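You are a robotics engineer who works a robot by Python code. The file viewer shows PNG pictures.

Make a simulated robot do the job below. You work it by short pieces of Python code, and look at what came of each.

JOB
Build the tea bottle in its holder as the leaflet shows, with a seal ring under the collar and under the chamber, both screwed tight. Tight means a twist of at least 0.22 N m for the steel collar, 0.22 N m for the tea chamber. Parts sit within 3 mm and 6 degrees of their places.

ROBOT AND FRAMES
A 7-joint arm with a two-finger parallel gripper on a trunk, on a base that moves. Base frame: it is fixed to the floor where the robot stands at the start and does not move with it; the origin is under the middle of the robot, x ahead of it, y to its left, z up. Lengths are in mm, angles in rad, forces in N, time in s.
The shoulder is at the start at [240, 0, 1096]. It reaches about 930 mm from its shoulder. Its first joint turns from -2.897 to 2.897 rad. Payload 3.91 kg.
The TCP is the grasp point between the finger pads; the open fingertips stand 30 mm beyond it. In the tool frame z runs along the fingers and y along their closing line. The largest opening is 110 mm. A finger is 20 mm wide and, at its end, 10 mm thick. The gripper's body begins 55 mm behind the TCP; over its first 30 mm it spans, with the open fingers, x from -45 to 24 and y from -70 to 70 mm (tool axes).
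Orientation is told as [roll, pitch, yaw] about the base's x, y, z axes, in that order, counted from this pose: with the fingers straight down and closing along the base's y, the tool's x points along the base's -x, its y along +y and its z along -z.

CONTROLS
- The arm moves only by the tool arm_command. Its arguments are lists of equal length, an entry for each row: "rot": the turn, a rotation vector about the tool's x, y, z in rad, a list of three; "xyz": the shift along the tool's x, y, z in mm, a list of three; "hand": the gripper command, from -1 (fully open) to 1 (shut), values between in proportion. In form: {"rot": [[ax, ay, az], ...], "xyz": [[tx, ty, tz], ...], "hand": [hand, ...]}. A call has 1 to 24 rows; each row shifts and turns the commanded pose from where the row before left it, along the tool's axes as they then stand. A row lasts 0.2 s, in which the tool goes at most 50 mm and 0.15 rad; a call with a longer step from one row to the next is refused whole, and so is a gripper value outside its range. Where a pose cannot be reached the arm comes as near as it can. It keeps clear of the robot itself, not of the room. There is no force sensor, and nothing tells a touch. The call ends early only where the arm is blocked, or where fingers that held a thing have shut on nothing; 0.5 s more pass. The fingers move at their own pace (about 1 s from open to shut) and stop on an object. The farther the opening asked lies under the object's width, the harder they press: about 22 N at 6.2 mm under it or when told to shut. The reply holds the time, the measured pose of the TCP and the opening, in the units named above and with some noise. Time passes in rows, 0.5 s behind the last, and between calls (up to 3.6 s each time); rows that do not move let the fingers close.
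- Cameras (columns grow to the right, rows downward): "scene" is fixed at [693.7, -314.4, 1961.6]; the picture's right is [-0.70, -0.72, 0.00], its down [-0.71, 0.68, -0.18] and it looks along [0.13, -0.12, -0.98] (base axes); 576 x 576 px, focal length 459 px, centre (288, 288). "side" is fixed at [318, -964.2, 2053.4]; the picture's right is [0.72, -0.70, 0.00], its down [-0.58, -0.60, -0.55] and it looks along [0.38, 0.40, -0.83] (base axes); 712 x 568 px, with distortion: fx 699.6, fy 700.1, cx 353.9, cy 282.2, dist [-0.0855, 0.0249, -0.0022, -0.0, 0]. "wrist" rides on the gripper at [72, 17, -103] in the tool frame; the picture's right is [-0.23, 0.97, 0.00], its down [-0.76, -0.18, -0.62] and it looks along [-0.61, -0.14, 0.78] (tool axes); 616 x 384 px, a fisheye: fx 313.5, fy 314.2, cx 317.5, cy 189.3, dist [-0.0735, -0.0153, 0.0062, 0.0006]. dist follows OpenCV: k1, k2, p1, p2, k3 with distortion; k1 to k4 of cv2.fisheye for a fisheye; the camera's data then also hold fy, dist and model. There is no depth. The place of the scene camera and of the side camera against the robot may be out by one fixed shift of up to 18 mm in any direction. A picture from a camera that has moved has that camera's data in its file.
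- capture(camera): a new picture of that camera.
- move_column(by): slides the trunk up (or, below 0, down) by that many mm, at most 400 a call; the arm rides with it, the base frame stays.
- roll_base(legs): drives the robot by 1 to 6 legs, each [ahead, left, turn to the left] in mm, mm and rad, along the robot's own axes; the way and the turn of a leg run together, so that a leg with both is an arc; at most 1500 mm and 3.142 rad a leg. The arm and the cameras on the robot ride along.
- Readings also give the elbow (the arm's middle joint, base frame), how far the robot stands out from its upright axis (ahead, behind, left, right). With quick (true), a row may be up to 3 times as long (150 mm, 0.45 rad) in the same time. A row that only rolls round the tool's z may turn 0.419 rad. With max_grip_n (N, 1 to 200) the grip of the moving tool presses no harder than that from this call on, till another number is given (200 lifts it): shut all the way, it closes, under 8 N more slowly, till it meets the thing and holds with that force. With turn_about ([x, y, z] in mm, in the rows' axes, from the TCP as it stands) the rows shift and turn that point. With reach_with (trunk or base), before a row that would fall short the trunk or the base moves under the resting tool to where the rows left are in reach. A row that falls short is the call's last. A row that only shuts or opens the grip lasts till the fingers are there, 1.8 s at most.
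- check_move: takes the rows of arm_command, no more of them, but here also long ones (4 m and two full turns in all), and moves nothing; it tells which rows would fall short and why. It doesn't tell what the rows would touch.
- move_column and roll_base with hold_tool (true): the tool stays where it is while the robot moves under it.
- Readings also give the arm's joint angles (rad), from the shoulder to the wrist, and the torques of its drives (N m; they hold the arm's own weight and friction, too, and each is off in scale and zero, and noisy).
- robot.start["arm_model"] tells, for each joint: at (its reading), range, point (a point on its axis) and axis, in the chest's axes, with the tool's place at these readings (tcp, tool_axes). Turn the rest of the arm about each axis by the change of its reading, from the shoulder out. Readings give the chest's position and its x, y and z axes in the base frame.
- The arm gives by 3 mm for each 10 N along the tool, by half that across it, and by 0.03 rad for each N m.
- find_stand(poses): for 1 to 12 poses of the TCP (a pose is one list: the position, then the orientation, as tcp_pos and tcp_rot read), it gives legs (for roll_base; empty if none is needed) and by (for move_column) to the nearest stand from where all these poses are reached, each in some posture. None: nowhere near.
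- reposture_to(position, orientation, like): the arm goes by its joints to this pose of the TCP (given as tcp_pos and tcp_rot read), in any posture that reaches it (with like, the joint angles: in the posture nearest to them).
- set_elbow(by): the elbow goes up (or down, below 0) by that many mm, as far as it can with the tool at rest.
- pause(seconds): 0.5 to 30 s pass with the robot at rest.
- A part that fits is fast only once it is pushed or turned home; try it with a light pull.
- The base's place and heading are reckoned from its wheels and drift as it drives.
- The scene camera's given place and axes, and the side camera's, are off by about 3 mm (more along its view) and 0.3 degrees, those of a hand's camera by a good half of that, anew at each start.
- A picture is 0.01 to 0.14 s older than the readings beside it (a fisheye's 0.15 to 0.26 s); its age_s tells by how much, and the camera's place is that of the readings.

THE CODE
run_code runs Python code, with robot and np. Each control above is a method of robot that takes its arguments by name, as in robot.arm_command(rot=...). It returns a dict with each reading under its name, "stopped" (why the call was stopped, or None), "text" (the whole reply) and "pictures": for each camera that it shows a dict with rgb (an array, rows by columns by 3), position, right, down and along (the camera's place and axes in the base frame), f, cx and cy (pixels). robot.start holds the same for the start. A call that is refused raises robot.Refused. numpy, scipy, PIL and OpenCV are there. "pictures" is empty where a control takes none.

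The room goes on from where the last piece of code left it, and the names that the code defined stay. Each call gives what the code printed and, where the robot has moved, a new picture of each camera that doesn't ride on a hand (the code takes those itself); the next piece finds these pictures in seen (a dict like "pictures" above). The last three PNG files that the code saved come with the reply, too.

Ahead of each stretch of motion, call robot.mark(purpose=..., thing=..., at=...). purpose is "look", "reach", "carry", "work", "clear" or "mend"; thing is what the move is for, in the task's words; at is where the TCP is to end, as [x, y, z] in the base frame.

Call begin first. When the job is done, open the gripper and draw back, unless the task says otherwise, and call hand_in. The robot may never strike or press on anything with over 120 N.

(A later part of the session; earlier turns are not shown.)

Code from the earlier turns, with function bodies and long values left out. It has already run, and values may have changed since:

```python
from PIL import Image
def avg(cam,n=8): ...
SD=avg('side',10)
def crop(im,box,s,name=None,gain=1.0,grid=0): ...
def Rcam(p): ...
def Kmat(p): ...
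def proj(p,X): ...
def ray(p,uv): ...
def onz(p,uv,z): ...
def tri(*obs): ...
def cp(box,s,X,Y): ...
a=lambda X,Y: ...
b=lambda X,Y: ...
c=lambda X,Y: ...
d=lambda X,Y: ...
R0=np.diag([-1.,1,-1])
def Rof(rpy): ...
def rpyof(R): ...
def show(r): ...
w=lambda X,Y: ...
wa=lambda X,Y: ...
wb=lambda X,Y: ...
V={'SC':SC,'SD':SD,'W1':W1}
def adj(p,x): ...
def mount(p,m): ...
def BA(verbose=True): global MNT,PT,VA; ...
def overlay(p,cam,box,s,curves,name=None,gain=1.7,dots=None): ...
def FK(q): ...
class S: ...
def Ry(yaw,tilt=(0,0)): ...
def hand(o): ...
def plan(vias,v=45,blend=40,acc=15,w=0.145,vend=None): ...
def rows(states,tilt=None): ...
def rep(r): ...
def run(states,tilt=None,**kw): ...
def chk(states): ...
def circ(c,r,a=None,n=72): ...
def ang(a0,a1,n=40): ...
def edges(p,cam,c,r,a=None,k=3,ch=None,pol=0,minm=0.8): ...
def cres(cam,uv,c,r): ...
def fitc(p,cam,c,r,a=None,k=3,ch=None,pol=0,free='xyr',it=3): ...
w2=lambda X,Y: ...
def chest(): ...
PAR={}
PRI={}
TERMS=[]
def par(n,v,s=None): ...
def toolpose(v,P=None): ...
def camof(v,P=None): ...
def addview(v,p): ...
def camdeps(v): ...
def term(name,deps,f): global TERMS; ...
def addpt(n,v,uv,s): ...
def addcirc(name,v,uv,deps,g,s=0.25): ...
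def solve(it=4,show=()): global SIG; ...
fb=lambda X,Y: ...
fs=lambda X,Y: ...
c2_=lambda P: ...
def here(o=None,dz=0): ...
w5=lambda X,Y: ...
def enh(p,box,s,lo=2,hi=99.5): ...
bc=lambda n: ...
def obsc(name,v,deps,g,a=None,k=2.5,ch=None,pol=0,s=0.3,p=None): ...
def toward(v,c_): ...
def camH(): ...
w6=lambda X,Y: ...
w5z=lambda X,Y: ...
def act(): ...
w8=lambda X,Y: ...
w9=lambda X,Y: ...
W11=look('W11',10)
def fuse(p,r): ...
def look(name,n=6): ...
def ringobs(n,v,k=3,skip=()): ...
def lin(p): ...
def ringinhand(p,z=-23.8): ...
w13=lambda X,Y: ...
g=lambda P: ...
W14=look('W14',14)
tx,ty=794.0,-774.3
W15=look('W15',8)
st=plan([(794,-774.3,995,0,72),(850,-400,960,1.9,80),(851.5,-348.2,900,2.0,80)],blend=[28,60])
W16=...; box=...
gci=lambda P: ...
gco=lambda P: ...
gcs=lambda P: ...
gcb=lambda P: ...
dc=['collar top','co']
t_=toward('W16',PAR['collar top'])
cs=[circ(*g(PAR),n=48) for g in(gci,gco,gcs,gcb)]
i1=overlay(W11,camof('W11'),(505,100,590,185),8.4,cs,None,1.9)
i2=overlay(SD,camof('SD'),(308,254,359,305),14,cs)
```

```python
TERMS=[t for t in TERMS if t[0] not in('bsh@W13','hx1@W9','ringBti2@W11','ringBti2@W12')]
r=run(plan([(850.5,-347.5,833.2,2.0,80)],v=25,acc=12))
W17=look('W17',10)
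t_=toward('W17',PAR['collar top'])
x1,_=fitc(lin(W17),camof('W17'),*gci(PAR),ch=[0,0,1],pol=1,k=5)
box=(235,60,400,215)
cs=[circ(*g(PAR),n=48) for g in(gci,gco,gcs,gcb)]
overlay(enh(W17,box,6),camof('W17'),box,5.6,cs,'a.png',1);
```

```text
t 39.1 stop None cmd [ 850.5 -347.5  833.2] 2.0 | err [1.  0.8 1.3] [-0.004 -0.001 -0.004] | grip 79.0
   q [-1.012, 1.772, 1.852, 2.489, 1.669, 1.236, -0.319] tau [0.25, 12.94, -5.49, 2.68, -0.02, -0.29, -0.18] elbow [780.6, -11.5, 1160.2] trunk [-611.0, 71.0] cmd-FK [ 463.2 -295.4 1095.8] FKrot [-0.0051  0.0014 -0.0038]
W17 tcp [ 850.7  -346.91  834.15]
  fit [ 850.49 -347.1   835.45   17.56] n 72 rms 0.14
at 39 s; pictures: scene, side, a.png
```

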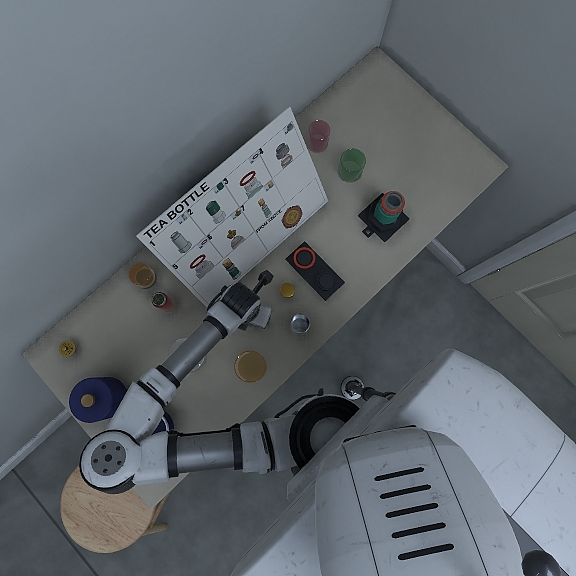

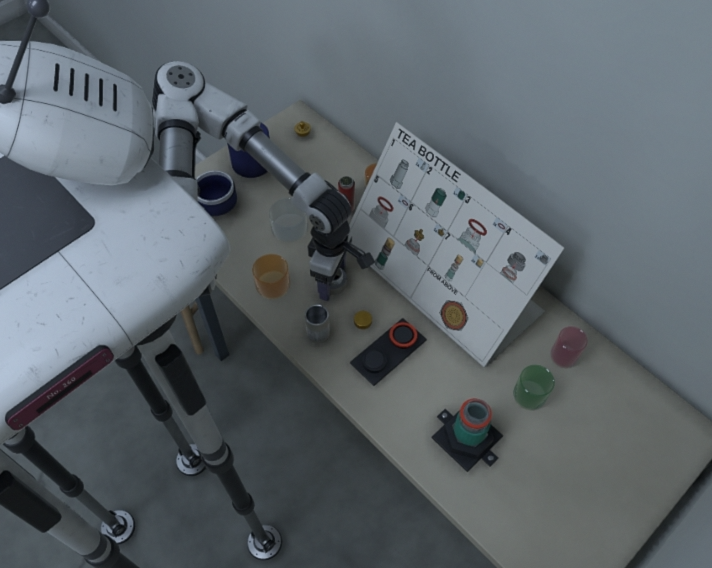

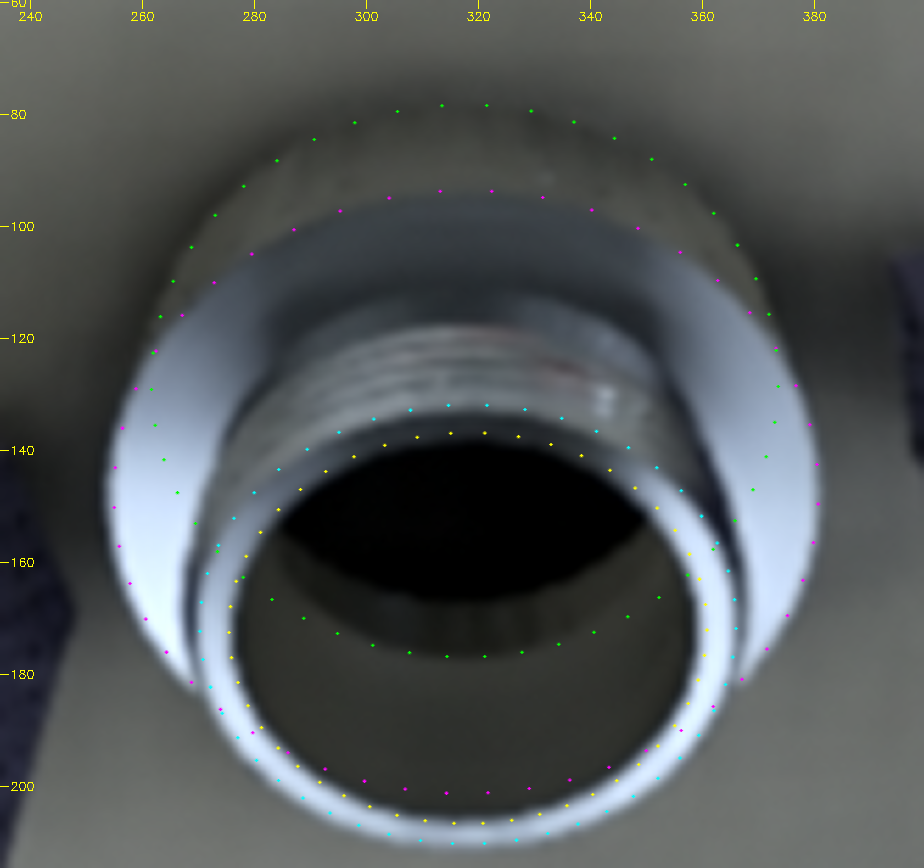

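```python
obsc('ci','W17',dc,gci,None,2,[0,0,1],1,p=lin(W17));obsc('cs','W17',dc,gcs,ang(t_-115,t_+115),2,[-1,0,1],-1,p=lin(W17));obsc('co','W17',dc,gco,ang(t_+120,t_+240),2,[0,0,1],-1,p=lin(W17))
solve(2,['mount','collar top','co','bxy','bnk'])
r=run([here(0)])
st=plan([(850.5,-347.5,915,2.0,0),(805,-680,1010,3.7,0),(793.5,-775.2,1005,4.05,0),(793.5,-775.2,973,4.05,0)],blend=[45,60,22])
if 54<r['grip_width']<60 and 'every row' in chk(st):
    robot.mark(purpose='carry',thing='steel collar',at=[793.5,-775,953])
    r=run(st)
    W18=look('W18',12)
    box=(225,20,410,215)
    cs=[circ(*bc('bnk')(PAR)),circ(np.r_[PAR['bxy'],911],27.5),circ(np.r_[PAR['sl3'],PAR['bft'][0]],PAR['sl'][1]),[PAR['screw'],PAR['screw2']]]
    i1=overlay(enh(W18,box,6),camof('W18'),box,4,[],None,1);i2=overlay(enh(W18,box,6),camof('W18'),box,4,cs,None,1)
    Image.fromarray(np.hstack([i1,i2])).save('a.png')
```

```text
ci W17 72 res 0.22 0.54
  cs W17 40 res 0.23 0.39
  co W17 40 res -0.24 0.22
chi2 227.2 worst [('bsh@W6', 10.6), ('bsh@W5', 10.2), ('prior eW6', 8.3), ('slo@W3', 8.3), ('prior mount', 6.9), ('sli@W3', 6.8)]
   mount [ 2.3538  0.2294 -2.7944 -0.0039 -0.0034  0.0008] +- [0.3125 0.2631 0.6328 0.0009 0.0013 0.001 ]
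   collar top [ 850.42 -347.26  835.41] +- [0.25 0.33 0.71]
   co [17.61 19.78 29.02 17.16 38.  ] +- [0.08 0.11 0.11 0.19 5.  ]
   bxy [ 793.48 -775.16] +- [0.39 0.25]
   bnk [930.6   20.71] +- [0.87 0.18]
t 40.6 stop None cmd [ 850.5 -347.5  833.2] 2.0 | err [1.1 0.5 1.4] [-0.004  0.001 -0.003] | grip 57.5
   q [-1.009, 1.773, 1.85, 2.487, 1.667, 1.237, -0.321] tau [0.36, 13.25, -5.75, 2.61, -0.18, -0.15, -0.12] elbow [780.6, -11.5, 1160.2] trunk [-611.0, 71.0] cmd-FK [ 462.4 -294.7 1095.2] FKrot [-0.0043  0.0005 -0.0027]
19 rows: every row is in reach
t 44.8 stop None cmd [ 793.5 -775.2  973. ] 4.05 | err [-2.4 -1.3 -1. ] [ 0.001 -0.003 -0.003] | grip 57.5
   q [0.291, 1.885, 1.656, 1.653, 1.264, 1.466, -2.82] tau [-0.1, 18.72, -7.86, 0.45, -0.04, -0.18, -0.11] elbow [881.0, -426.5, 1205.1] trunk [-611.0, 71.0] cmd-FK [ 463.5 -293.8 1097.2] FKrot [ 0.001  -0.0016 -0.0025]
W18 tcp [ 792.14 -775.67  972.94]
at 45 s; pictures: scene, side, a.png
```

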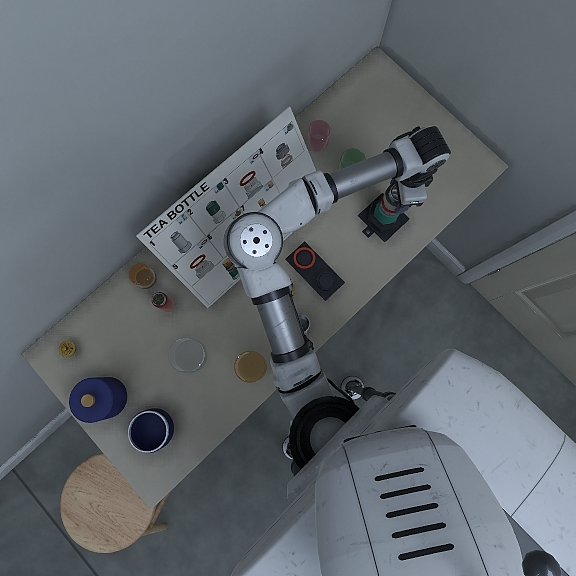

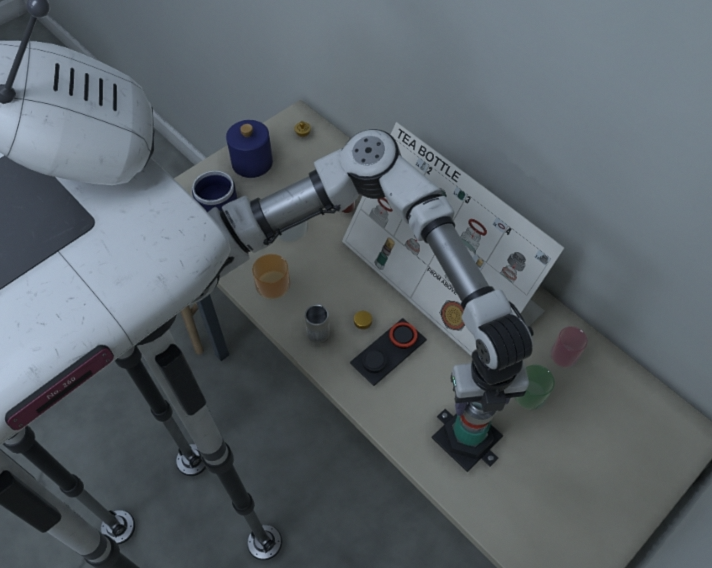

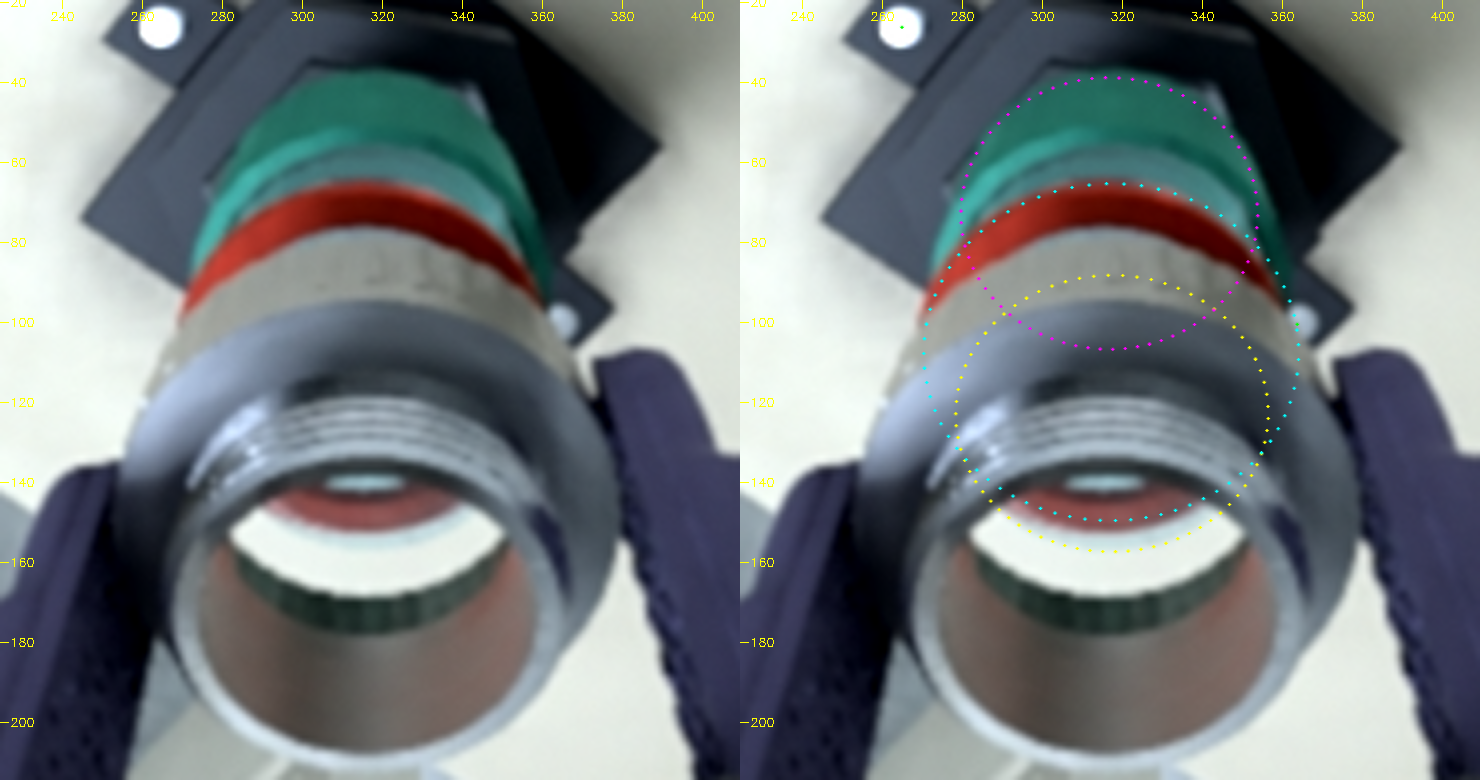

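```python
w18=lambda X,Y:cp((225,20),4,X,Y)
addpt('screw','W18',w18(161,27),0.5);addpt('screw2','W18',w18(558,324),0.8)
t_=toward('W18',PAR['bxy'])
obsc('bnk','W18',['bxy','bnk'],bc('bnk'),ang(t_+140,t_+220),k=2.5,ch=[1,0,0],pol=1,s=0.4,p=lin(W18))
g=lambda P:(np.r_[P['sl3'],P['bft'][0]],P['sl'][1]);obsc('slb','W18',['sl3','bft','sl'],g,ang(t_-65,t_+65),k=3,ch=[-1,1,0],pol=-1)
solve(2,['mount','bxy','bnk','sl3','eW18'])
def collarinhand(p,z=1.3):
    ch_=camH()
    x1,_=fitc(lin(p),ch_,[0,0,z],PAR['co'][0],a=np.r_[ang(-100,20,30),ang(130,200,20)],free='xy',k=2.5)
    x2,_=fitc(lin(p),ch_,[x1[0],x1[1],z-PAR['co'][3]],PAR['co'][2],a=ang(100,235),ch=[-1,0,1],pol=-1,free='xy')
    return np.r_[(x1[:2]+x2[:2])/2,z-36]
chd=collarinhand(W18)
fitc(lin(W18),camH(),chd,22,a=ang(-50,25),ch=[1,1,1],pol=-1,free='r');fitc(lin(W18),camH(),chd,29,a=ang(120,215),ch=[0,1,1],pol=-1,free='z',k=4)
t,R=toolpose('W18');e=PAR['bxy']-(t+R@R0@chd)[:2];print('need',e,t,chd)
```

```text
bnk W18 40 res 0.41 0.17
  slb W18 40 res -1.33 0.44
chi2 238.0 worst [('bsh@W5', 11.0), ('bsh@W6', 10.7), ('slo@W3', 8.6), ('prior eW6', 8.3), ('sli@W3', 7.2), ('prior eW3', 6.9)]
   mount [ 2.2288  0.3125 -2.5989 -0.0037 -0.0035  0.0009] +- [0.2874 0.2336 0.5756 0.0008 0.0012 0.001 ]
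   bxy [ 793.55 -775.07] +- [0.23 0.19]
   bnk [930.65  20.66] +- [0.69 0.17]
   sl3 [ 794.09 -775.15] +- [0.22 0.2 ]
   eW18 [-0.1689 -0.1345 -0.0775 -0.0001  0.0002 -0.    ] +- [0.2993 0.2638 0.3149 0.0008 0.0008 0.0008]
  fit [ 0.62 -0.43  1.3  17.59] n 48 rms 0.63
  fit [ -0.09  -0.03 -15.84  28.98] n 40 rms 0.35
  fit [  0.26  -0.23 -34.7   21.24] n 40 rms 0.13
  fit [  0.26  -0.23 -38.59  29.  ] n 40 rms 0.71
need [1.84785552 0.76598332] [ 791.96915648 -775.80426843  972.86735111] [  0.26251632  -0.22937959 -34.7       ]
at 45 s; pictures: none, as the robot has not moved
```

```python
tx,ty=S.p[0]+1.5,S.p[1]+0.6
r=run([(tx,ty,z,4.05,0) for z in(971,969,967,964.5,962,960)])
W19=look('W19',10)
box=(225,20,410,215)
def view(v,box,s=4,name='a.png',extra=()):
    cs=[circ(np.r_[PAR['bxy'],911],27.5),circ(np.r_[PAR['sl3'],PAR['bft'][0]],PAR['sl'][1]),[PAR['screw'],PAR['screw2']]]+list(extra)
    i1=overlay(enh(V[v],box,6),camof(v),box,s,[],None,1);i2=overlay(enh(V[v],box,6),camof(v),box,s,cs,None,1)
    Image.fromarray(np.hstack([i1,i2])).save(name)
view('W19',box);collarinhand(W19);
```

```text
t 46.3 stop None cmd [ 795.  -774.6  960. ] 4.05 | err [-0.4 -0.2  1.2] [ 0.002 -0.003 -0.003] | grip 57.5
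   q [0.288, 1.871, 1.67, 1.66, 1.279, 1.45, -2.82] tau [-1.09, 17.65, -6.45, 0.89, 0.07, 0.11, -0.14] elbow [885.6, -425.3, 1199.4] trunk [-611.0, 71.0] cmd-FK [ 463.4 -294.1 1095.2] FKrot [-0.0001 -0.0006 -0.0036]
W19 tcp [ 794.36 -774.98  961.08]
  fit [ 0.36 -0.51  1.3  17.59] n 50 rms 0.48
  fit [ -0.18  -0.06 -15.84  28.98] n 40 rms 0.37
at 46 s; pictures: scene, side, a.png
```

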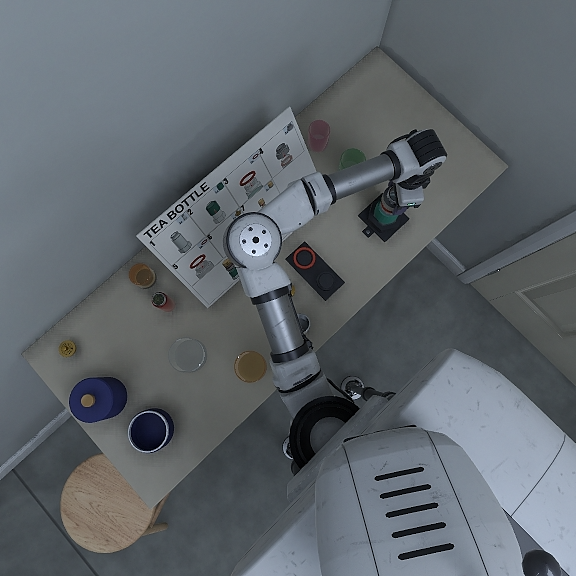

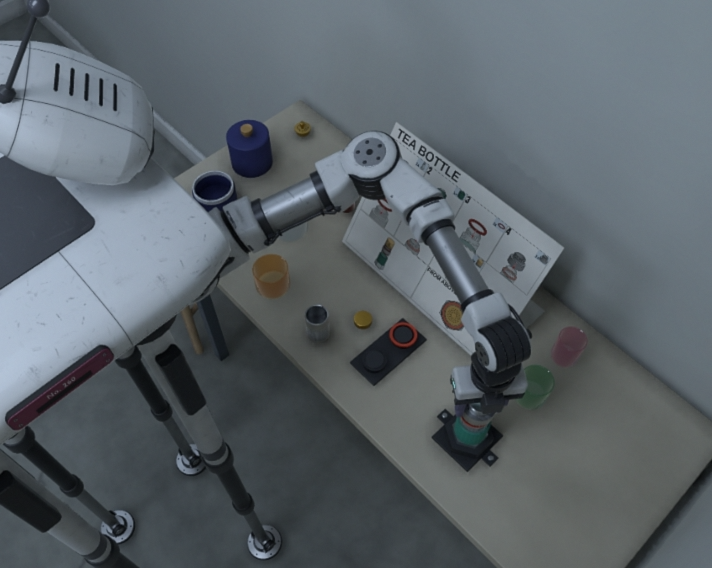

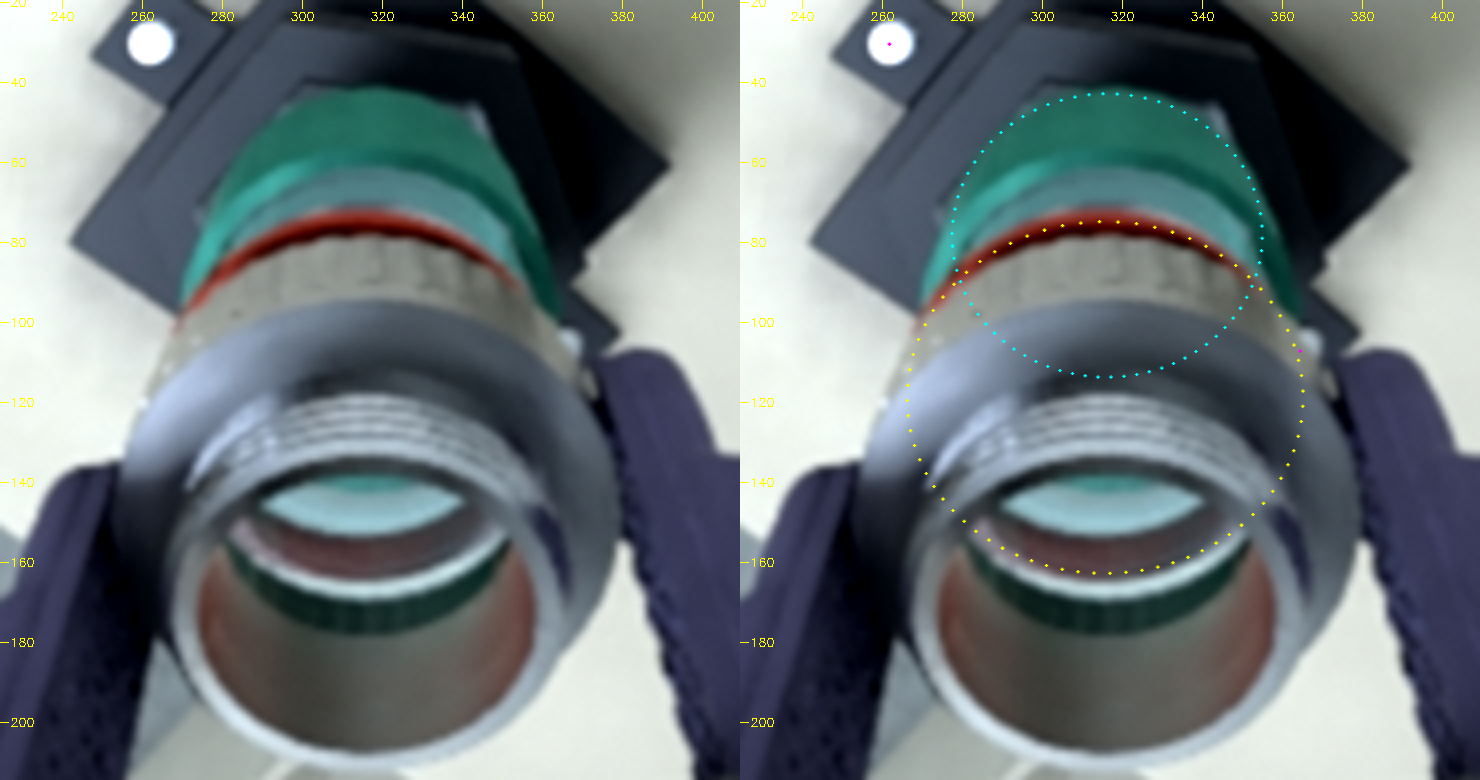

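```python
tx,ty=794.2,-774.8
r=run([(tx,ty,z,4.05,0) for z in(958.5,957)])
W20=look('W20',10);view('W20',box);collarinhand(W20);
```

```text
t 46.8 stop None cmd [ 794.2 -774.8  957. ] 4.05 | err [ 0.5 -0.1  4.1] [ 0.002 -0.004 -0.003] | grip 57.5
   q [0.291, 1.871, 1.672, 1.66, 1.281, 1.45, -2.822] tau [0.21, 15.88, -4.98, 0.74, 0.08, 0.05, -0.16] elbow [882.7, -426.1, 1200.8] trunk [-611.0, 71.0] cmd-FK [ 463.3 -293.8 1093. ] FKrot [ 0.0011 -0.003  -0.0042]
W20 tcp [ 793.72 -774.76  961.22]
  fit [ 0.49 -0.5   1.3  17.59] n 49 rms 0.41
  fit [ -0.15  -0.01 -15.84  28.98] n 40 rms 0.4
at 47 s; pictures: scene, side, a.png
```

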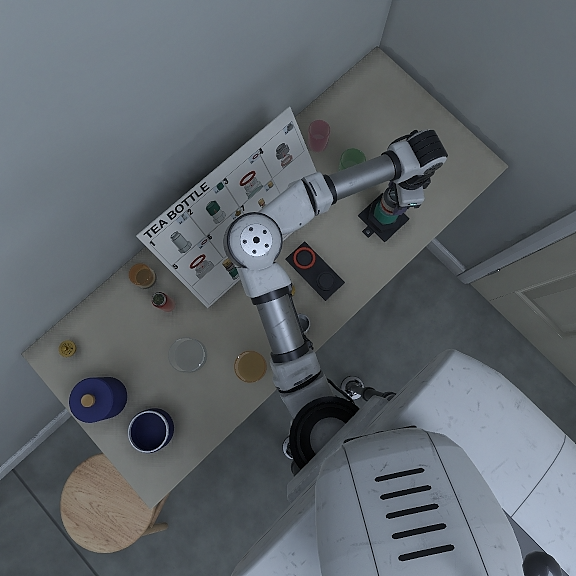

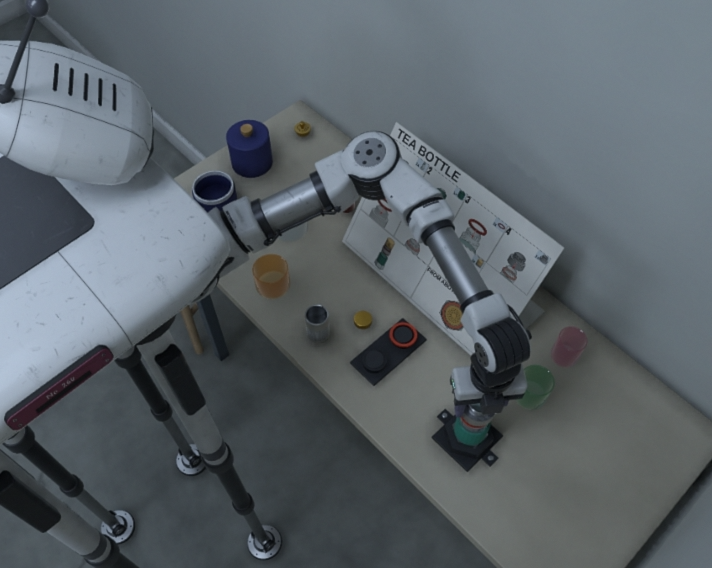

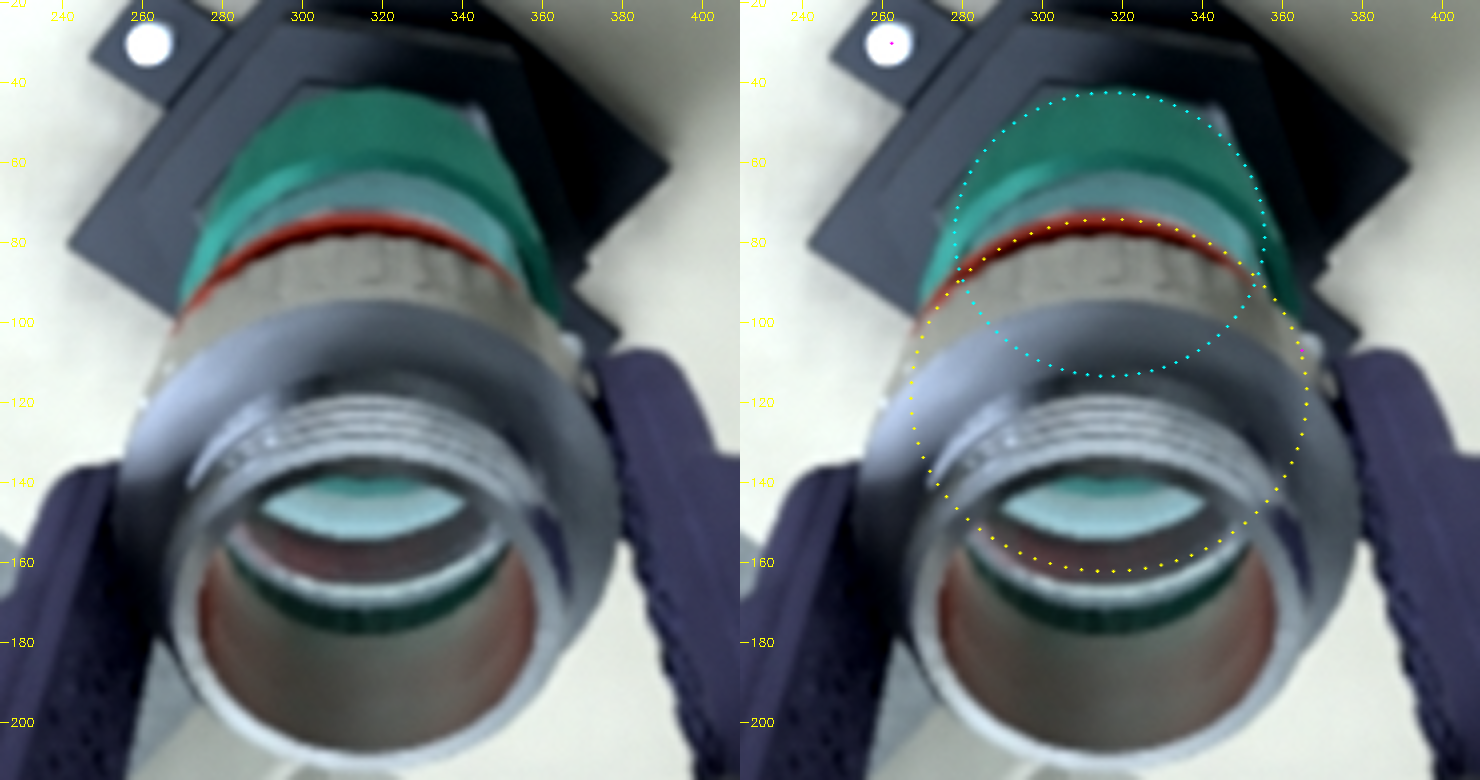

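```python
robot.mark(purpose='work',thing='steel collar',at=[794,-775,953])
def turn(a,step=0.33,o=None,**kw):
    n=int(np.ceil(abs(a)/step-1e-9));return run([np.r_[S.p,S.yaw-a*(i+1)/n,S.open if o is None else o] for i in range(n)],**kw)
r=turn(2.9)
W21=look('W21',10);view('W21',box);collarinhand(W21);
```

```text
t 49.1 stop None cmd [ 794.2 -774.8  957. ] 1.15 | err [0.3 0.3 2.4] [-0.002 -0.     0.003] | grip 57.5
   q [0.281, 1.712, 1.527, 1.663, 1.426, 1.599, 0.037] tau [1.56, 16.67, -6.62, 1.65, -0.24, -0.39, -0.1] elbow [894.1, -427.8, 1149.3] trunk [-611.0, 71.0] cmd-FK [ 462.3 -294.6 1093.9] FKrot [-0.0018  0.0008  0.0054]
W21 tcp [ 794.44 -775.08  959.92]
  fit [ 0.72 -0.49  1.3  17.59] n 45 rms 0.57
  fit [ -0.14  -0.36 -15.84  28.98] n 40 rms 0.46
at 49 s; pictures: scene, side, a.png
```

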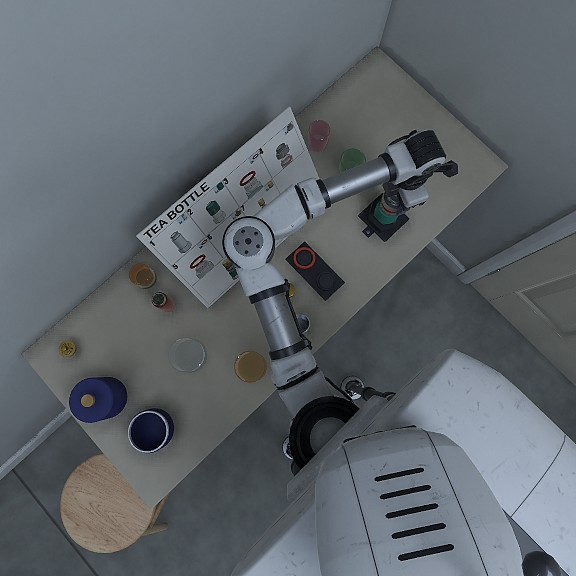

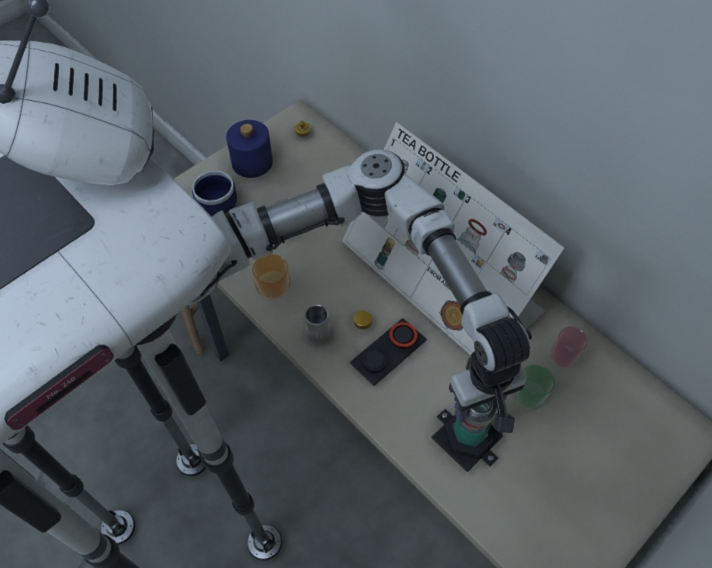

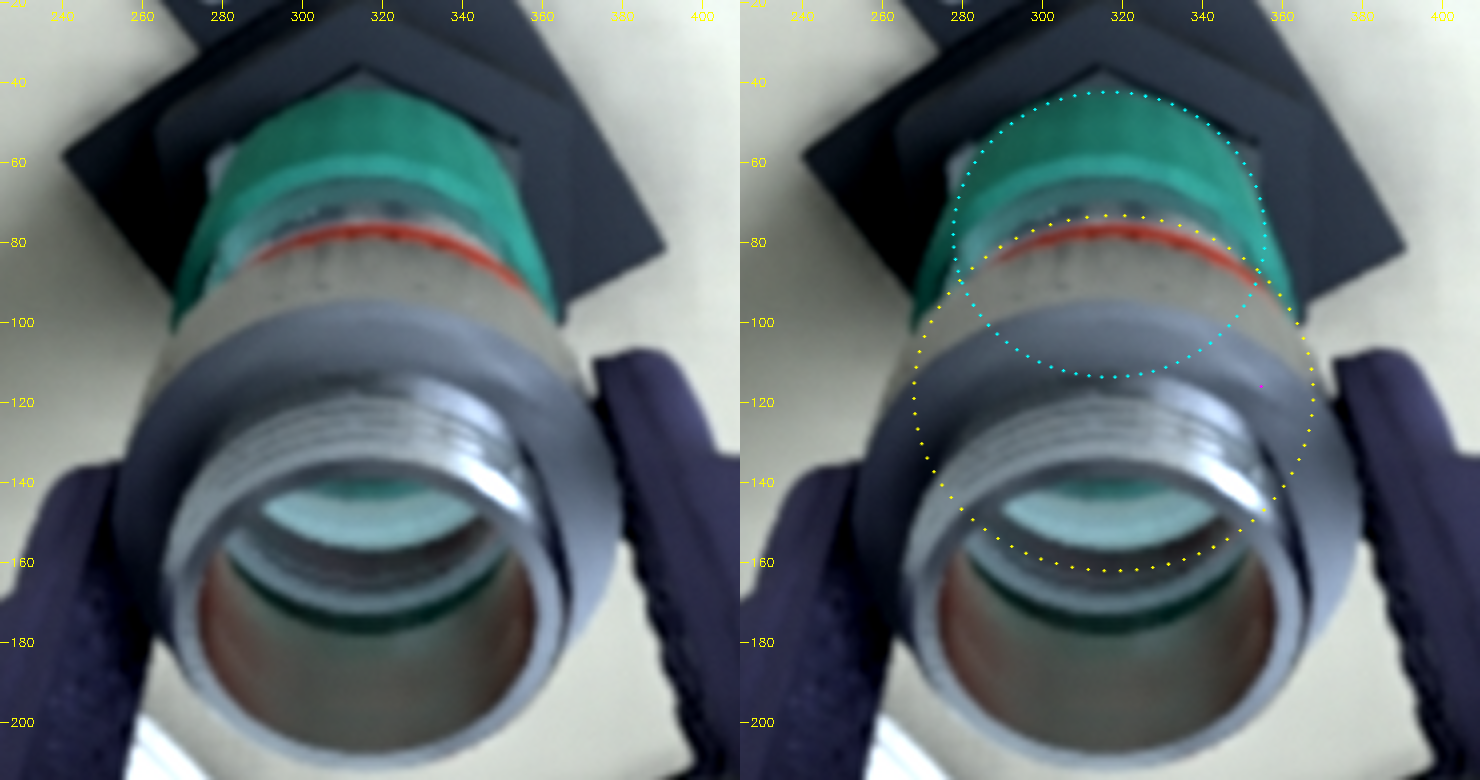

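```python
T0=-0.145
def tw(r): return r['joint torques'][6]-T0
r=turn(1.65)
if tw(r)<0.15: r=turn(1.2,0.3)
W22=look('W22',10);view('W22',box);collarinhand(W22)
SD22=avg('side',8);SC22=avg('scene',8)
cs=[circ(np.r_[PAR['bxy'],911],27.2),circ(np.r_[PAR['bxy'],915.5],27.2),circ(np.r_[PAR['bxy'],toolpose('W22')[0][2]-37],29)]
i1=overlay(SC22,camof('SC'),(367,183,417,233),14,cs);i2=overlay(SD22,camof('SD'),(450,395,500,445),14,cs)
Image.fromarray(np.hstack([i1,i2])).save('b.png')
```

```text
t 50.6 stop None cmd [ 794.2 -774.8  957. ] -0.5 | err [0.  0.1 2.3] [-0.001  0.002  0.003] | grip 57.5
   q [0.286, 1.656, 1.478, 1.662, 1.475, 1.653, 1.682] tau [0.88, 17.83, -7.14, 1.8, -0.22, 0.08, -0.12] elbow [892.5, -426.9, 1131.5] trunk [-611.0, 71.0] cmd-FK [ 462.9 -294.4 1094.5] FKrot [-0.0011  0.0027  0.0036]
t 51.8 stop None cmd [ 794.2 -774.8  957. ] -1.7 | err [-0.5 -0.2  1.8] [-0.002  0.    -0.002] | grip 57.5
   q [0.29, 1.637, 1.463, 1.662, 1.494, 1.67, 2.885] tau [-1.55, 17.69, -6.98, 1.9, 0.11, 0.29, -0.11] elbow [895.4, -431.7, 1122.7] trunk [-611.0, 71.0] cmd-FK [ 463.6 -293.8 1095.4] FKrot [-0.0014  0.0013 -0.0028]
W22 tcp [ 793.26 -775.08  958.91]
  fit [ 0.7  -0.5   1.3  17.59] n 45 rms 0.62
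  fit [  0.02  -0.12 -15.84  28.98] n 40 rms 0.58
at 52 s; pictures: scene, side, a.png, b.png
```

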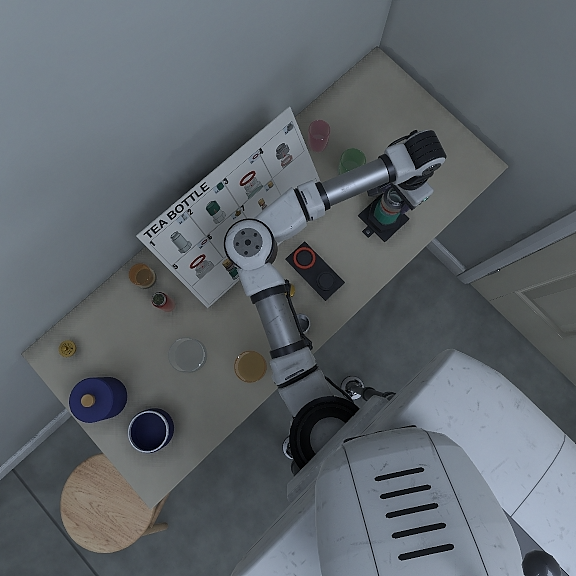

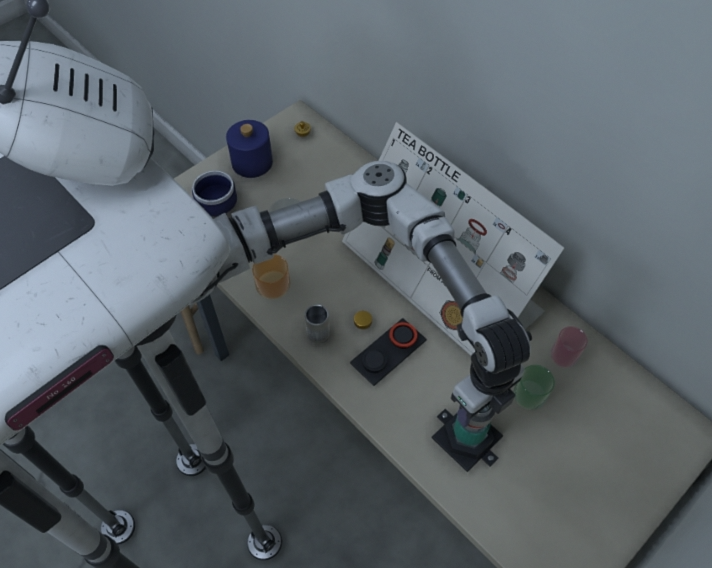

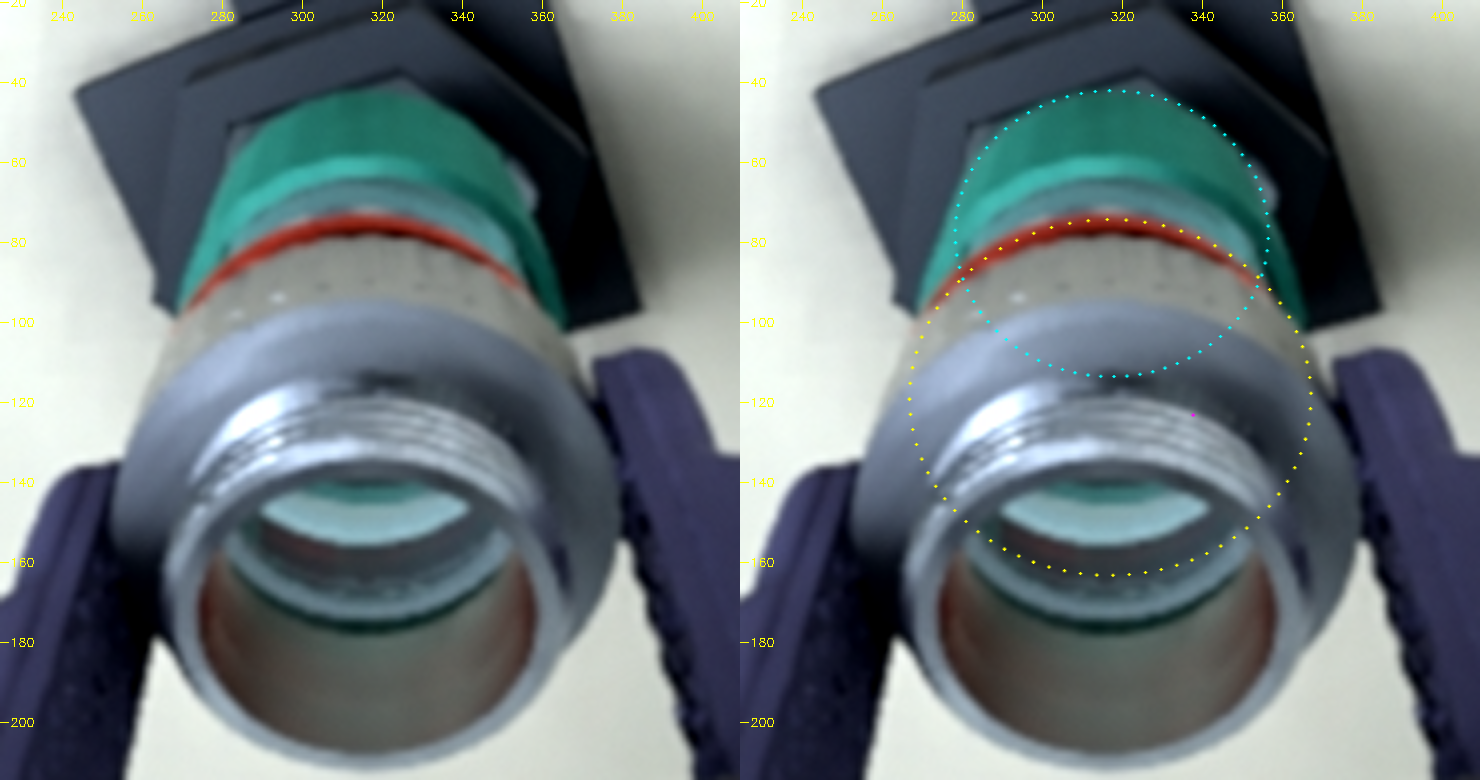

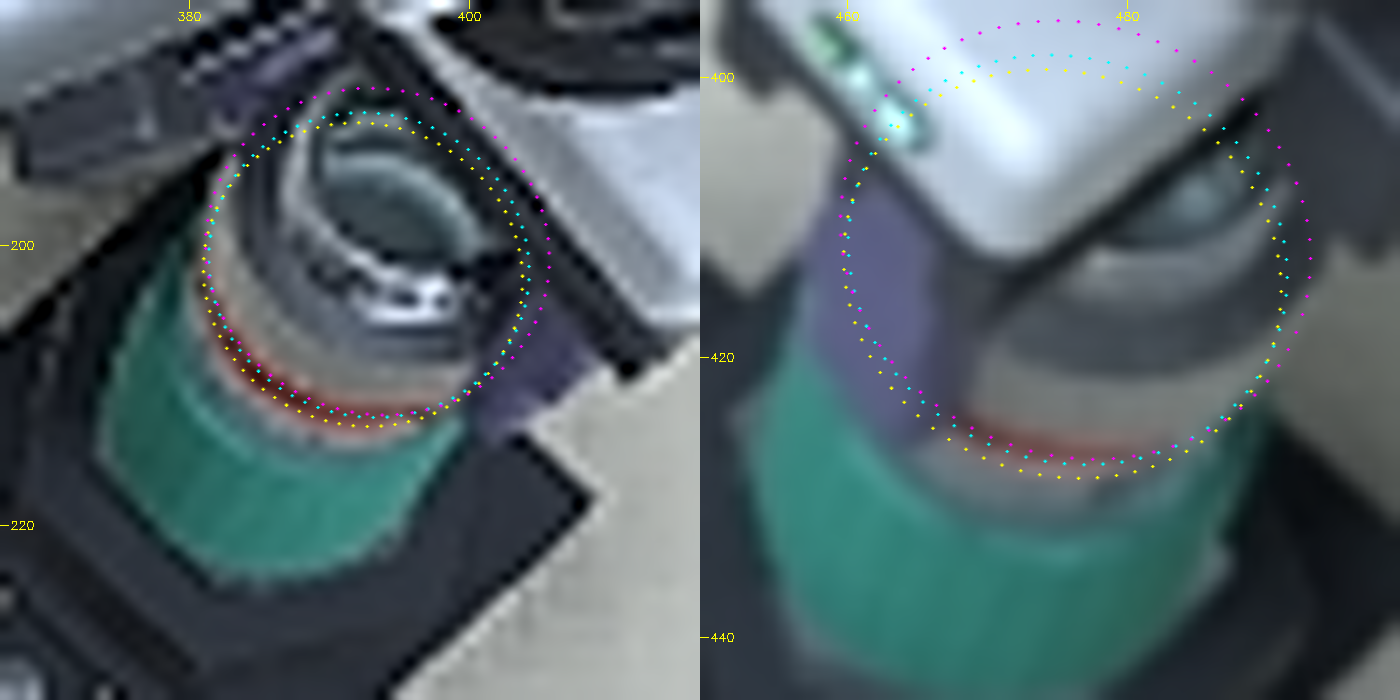

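```python
def rewind(yaw1,o=72,z=None,**kw):
    p=S.p.copy();a=yaw1-S.yaw;st=[np.r_[p,S.yaw,o]];y0=S.yaw
    if z is not None: p=np.array(z,float);y0+=0.14;a-=0.14;st.append(np.r_[p,y0,o])
    n=int(np.ceil(abs(a)/0.415));st+=[np.r_[p,y0+a*(i+1)/n,o] for i in range(n)]
    st+=[np.r_[p,yaw1,0]]
    return run(st,**kw)
def screw(a,dz,step=0.33):
    p=S.p+[0,0,dz];st=[np.r_[p,S.yaw-0.148,0]];a-=0.148;n=int(np.ceil(a/step-1e-9))
    return run(st+[np.r_[p,S.yaw-0.148-a*(i+1)/n,0] for i in range(n)])
r=rewind(4.05,z=[793.8,-775.0,958.5])
W23=look('W23',10);collarinhand(W23)
for i in range(4):
    r=screw(1.4375,-1.2 if i==0 else -0.55)
    if tw(r)>0.12 or r['stopped']: break
W24=look('W24',10);view('W24',box);collarinhand(W24);
```

```text
t 57.0 stop None cmd [ 793.8 -775.   958.5] 4.05 | err [-0.9 -1.   2.1] [-0.003 -0.002 -0.002] | grip 56.8
   q [0.288, 1.859, 1.665, 1.663, 1.292, 1.452, -2.829] tau [0.54, 18.78, -7.62, 0.68, -0.09, -0.18, -0.13] elbow [882.9, -426.1, 1197.7] trunk [-611.0, 71.0] cmd-FK [ 463.  -293.9 1096.5] FKrot [-0.0029 -0.0005 -0.0004]
W23 tcp [ 792.87 -775.68  959.66]
  fit [ 0.63 -0.35  1.3  17.59] n 50 rms 0.44
  fit [  0.05  -0.08 -15.84  28.98] n 40 rms 0.46
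t 58.4 stop None cmd [ 793.8 -775.   957.3] 2.612 | err [-2.4  0.7 -0.5] [-0.001  0.001 -0.002] | grip 56.8
   q [0.283, 1.775, 1.59, 1.665, 1.368, 1.532, -1.408] tau [0.54, 17.84, -7.25, 1.32, 0.09, -0.4, -0.15] elbow [890.1, -426.7, 1168.8] trunk [-611.0, 71.0] cmd-FK [ 463.7 -294.6 1096.5] FKrot [-0.0005  0.0014 -0.005 ]
t 59.8 stop None cmd [ 793.8 -775.   956.8] 1.175 | err [-0.3 -0.3  0.2] [ 0.004  0.    -0.003] | grip 56.8
   q [0.286, 1.707, 1.527, 1.662, 1.429, 1.604, 0.016] tau [0.81, 18.58, -8.08, 1.46, -0.07, -0.32, -0.13] elbow [893.4, -428.5, 1148.0] trunk [-611.0, 71.0] cmd-FK [ 463.7 -294.5 1095.4] FKrot [ 0.003   0.001  -0.0026]
t 61.2 stop None cmd [ 793.8 -775.   956.2] -0.263 | err [-0.3  0.3  0.3] [ 0.001 -0.001 -0.003] | grip 56.8
   q [0.288, 1.669, 1.494, 1.662, 1.468, 1.641, 1.45] tau [1.31, 18.87, -8.21, 1.59, -0.18, -0.15, -0.14] elbow [897.1, -430.5, 1135.1] trunk [-611.0, 71.0] cmd-FK [ 462.7 -294.3 1095.4] FKrot [ 0.002  -0.0033 -0.003 ]
t 62.7 stop None cmd [ 793.8 -775.   955.6] -1.7 | err [-1.7  0.   0.4] [-0.001  0.001 -0.006] | grip 56.8
   q [0.288, 1.635, 1.463, 1.665, 1.497, 1.67, 2.885] tau [0.96, 19.04, -8.03, 1.78, -0.17, 0.06, -0.13] elbow [898.5, -428.9, 1120.5] trunk [-611.0, 71.0] cmd-FK [ 462.9 -294.6 1094.9] FKrot [-0.0019  0.     -0.0035]
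W24 tcp [ 792.74 -775.13  956.49]
  fit [ 0.47 -0.37  1.3  17.59] n 47 rms 0.32
  fit [  0.14  -0.04 -15.84  28.98] n 39 rms 0.52
at 63 s; pictures: scene, side, a.png
```

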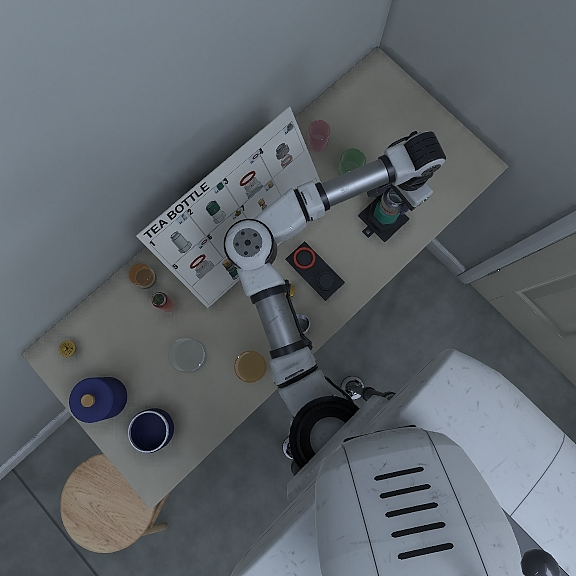

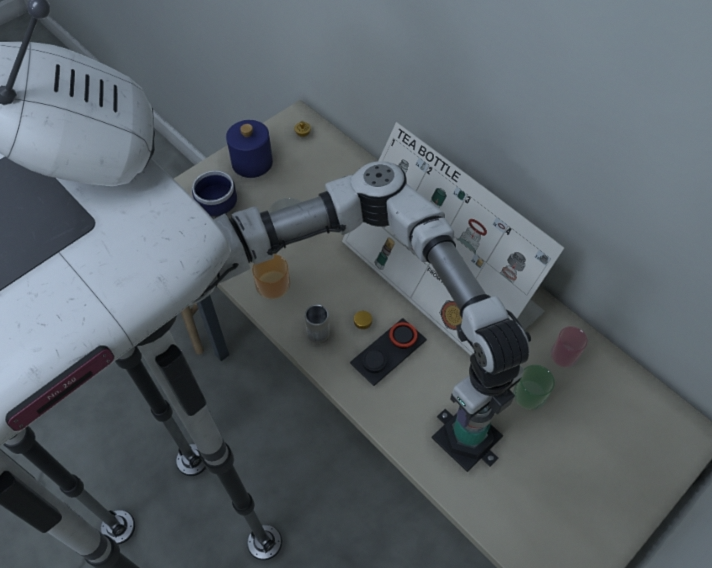

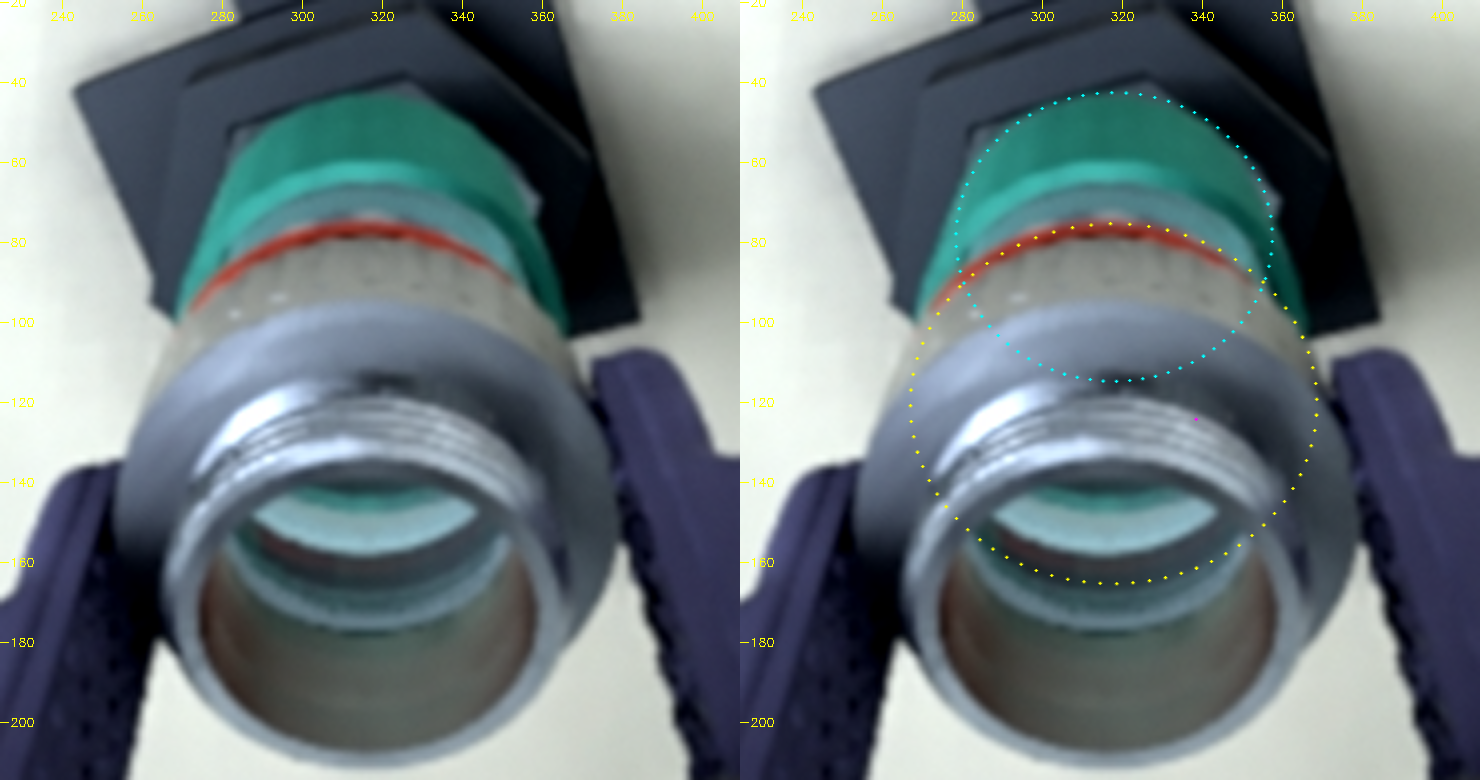

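```python
r=rewind(4.05,z=[794.1,-774.9,955.8],max_grip_n=13)
for i in range(4):
    r=screw(1.4375,-0.9 if i==0 else -0.6)
    if tw(r)>0.08 or r['stopped']: break
W25=look('W25',10);view('W25',box);collarinhand(W25);
```

```text
t 67.8 stop None cmd [ 794.1 -774.9  955.8] 4.05 | err [-0.4  0.6  1. ] [-0.003 -0.     0.002] | grip 57.3
   q [0.286, 1.859, 1.67, 1.667, 1.293, 1.447, -2.833] tau [-0.01, 19.13, -7.61, 0.73, 0.0, -0.25, -0.16] elbow [887.0, -425.1, 1194.5] trunk [-611.0, 71.0] cmd-FK [ 463.  -294.9 1096.1] FKrot [-0.0021 -0.001   0.0031]
t 69.2 stop None cmd [ 794.1 -774.9  954.9] 2.612 | err [-0.5 -1.4  0.2] [-0.002  0.002 -0.001] | grip 57.1
   q [0.281, 1.765, 1.585, 1.663, 1.377, 1.536, -1.41] tau [0.09, 18.75, -7.92, 1.0, -0.01, -0.03, -0.14] elbow [895.2, -423.2, 1165.9] trunk [-611.0, 71.0] cmd-FK [ 462.3 -294.3 1095.6] FKrot [-0.0023  0.0026 -0.0004]
t 70.7 stop None cmd [ 794.1 -774.9  954.3] 1.175 | err [-0.8 -0.1  0.1] [ 0.002  0.003 -0.005] | grip 57.1
   q [0.284, 1.702, 1.527, 1.662, 1.433, 1.6, 0.019] tau [0.56, 18.78, -7.85, 1.3, 0.06, -0.06, -0.13] elbow [895.5, -428.5, 1141.9] trunk [-611.0, 71.0] cmd-FK [ 463.3 -294.  1094.7] FKrot [-0.0008  0.0036 -0.0034]
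t 72.1 stop None cmd [ 794.1 -774.9  953.7] -0.263 | err [-0.6 -0.7  0.6] [ 0.001 -0.    -0.004] | grip 57.1
   q [0.288, 1.665, 1.496, 1.663, 1.47, 1.639, 1.45] tau [0.12, 18.86, -8.05, 1.71, 0.1, -0.1, -0.13] elbow [897.5, -428.3, 1135.7] trunk [-611.0, 71.0] cmd-FK [ 463.4 -294.3 1095.2] FKrot [ 0.0025 -0.0012 -0.0037]
t 73.5 stop None cmd [ 794.1 -774.9  953.1] -1.7 | err [-0.3  2.   0.5] [ 0.001 -0.002 -0.001] | grip 57.1
   q [0.288, 1.63, 1.466, 1.667, 1.503, 1.67, 2.883] tau [0.36, 19.1, -7.95, 1.89, 0.0, -0.16, -0.11] elbow [898.4, -430.5, 1118.1] trunk [-611.0, 71.0] cmd-FK [ 463.1 -294.9 1095.3] FKrot [ 0.0002 -0.0018 -0.0027]
W25 tcp [ 793.76 -773.84  953.82]
  fit [-0.9   0.07  1.3  17.59] n 28 rms 0.78
  fit [  1.31  -0.09 -15.84  28.98] n 40 rms 0.6
at 73 s; pictures: scene, side, a.png
```

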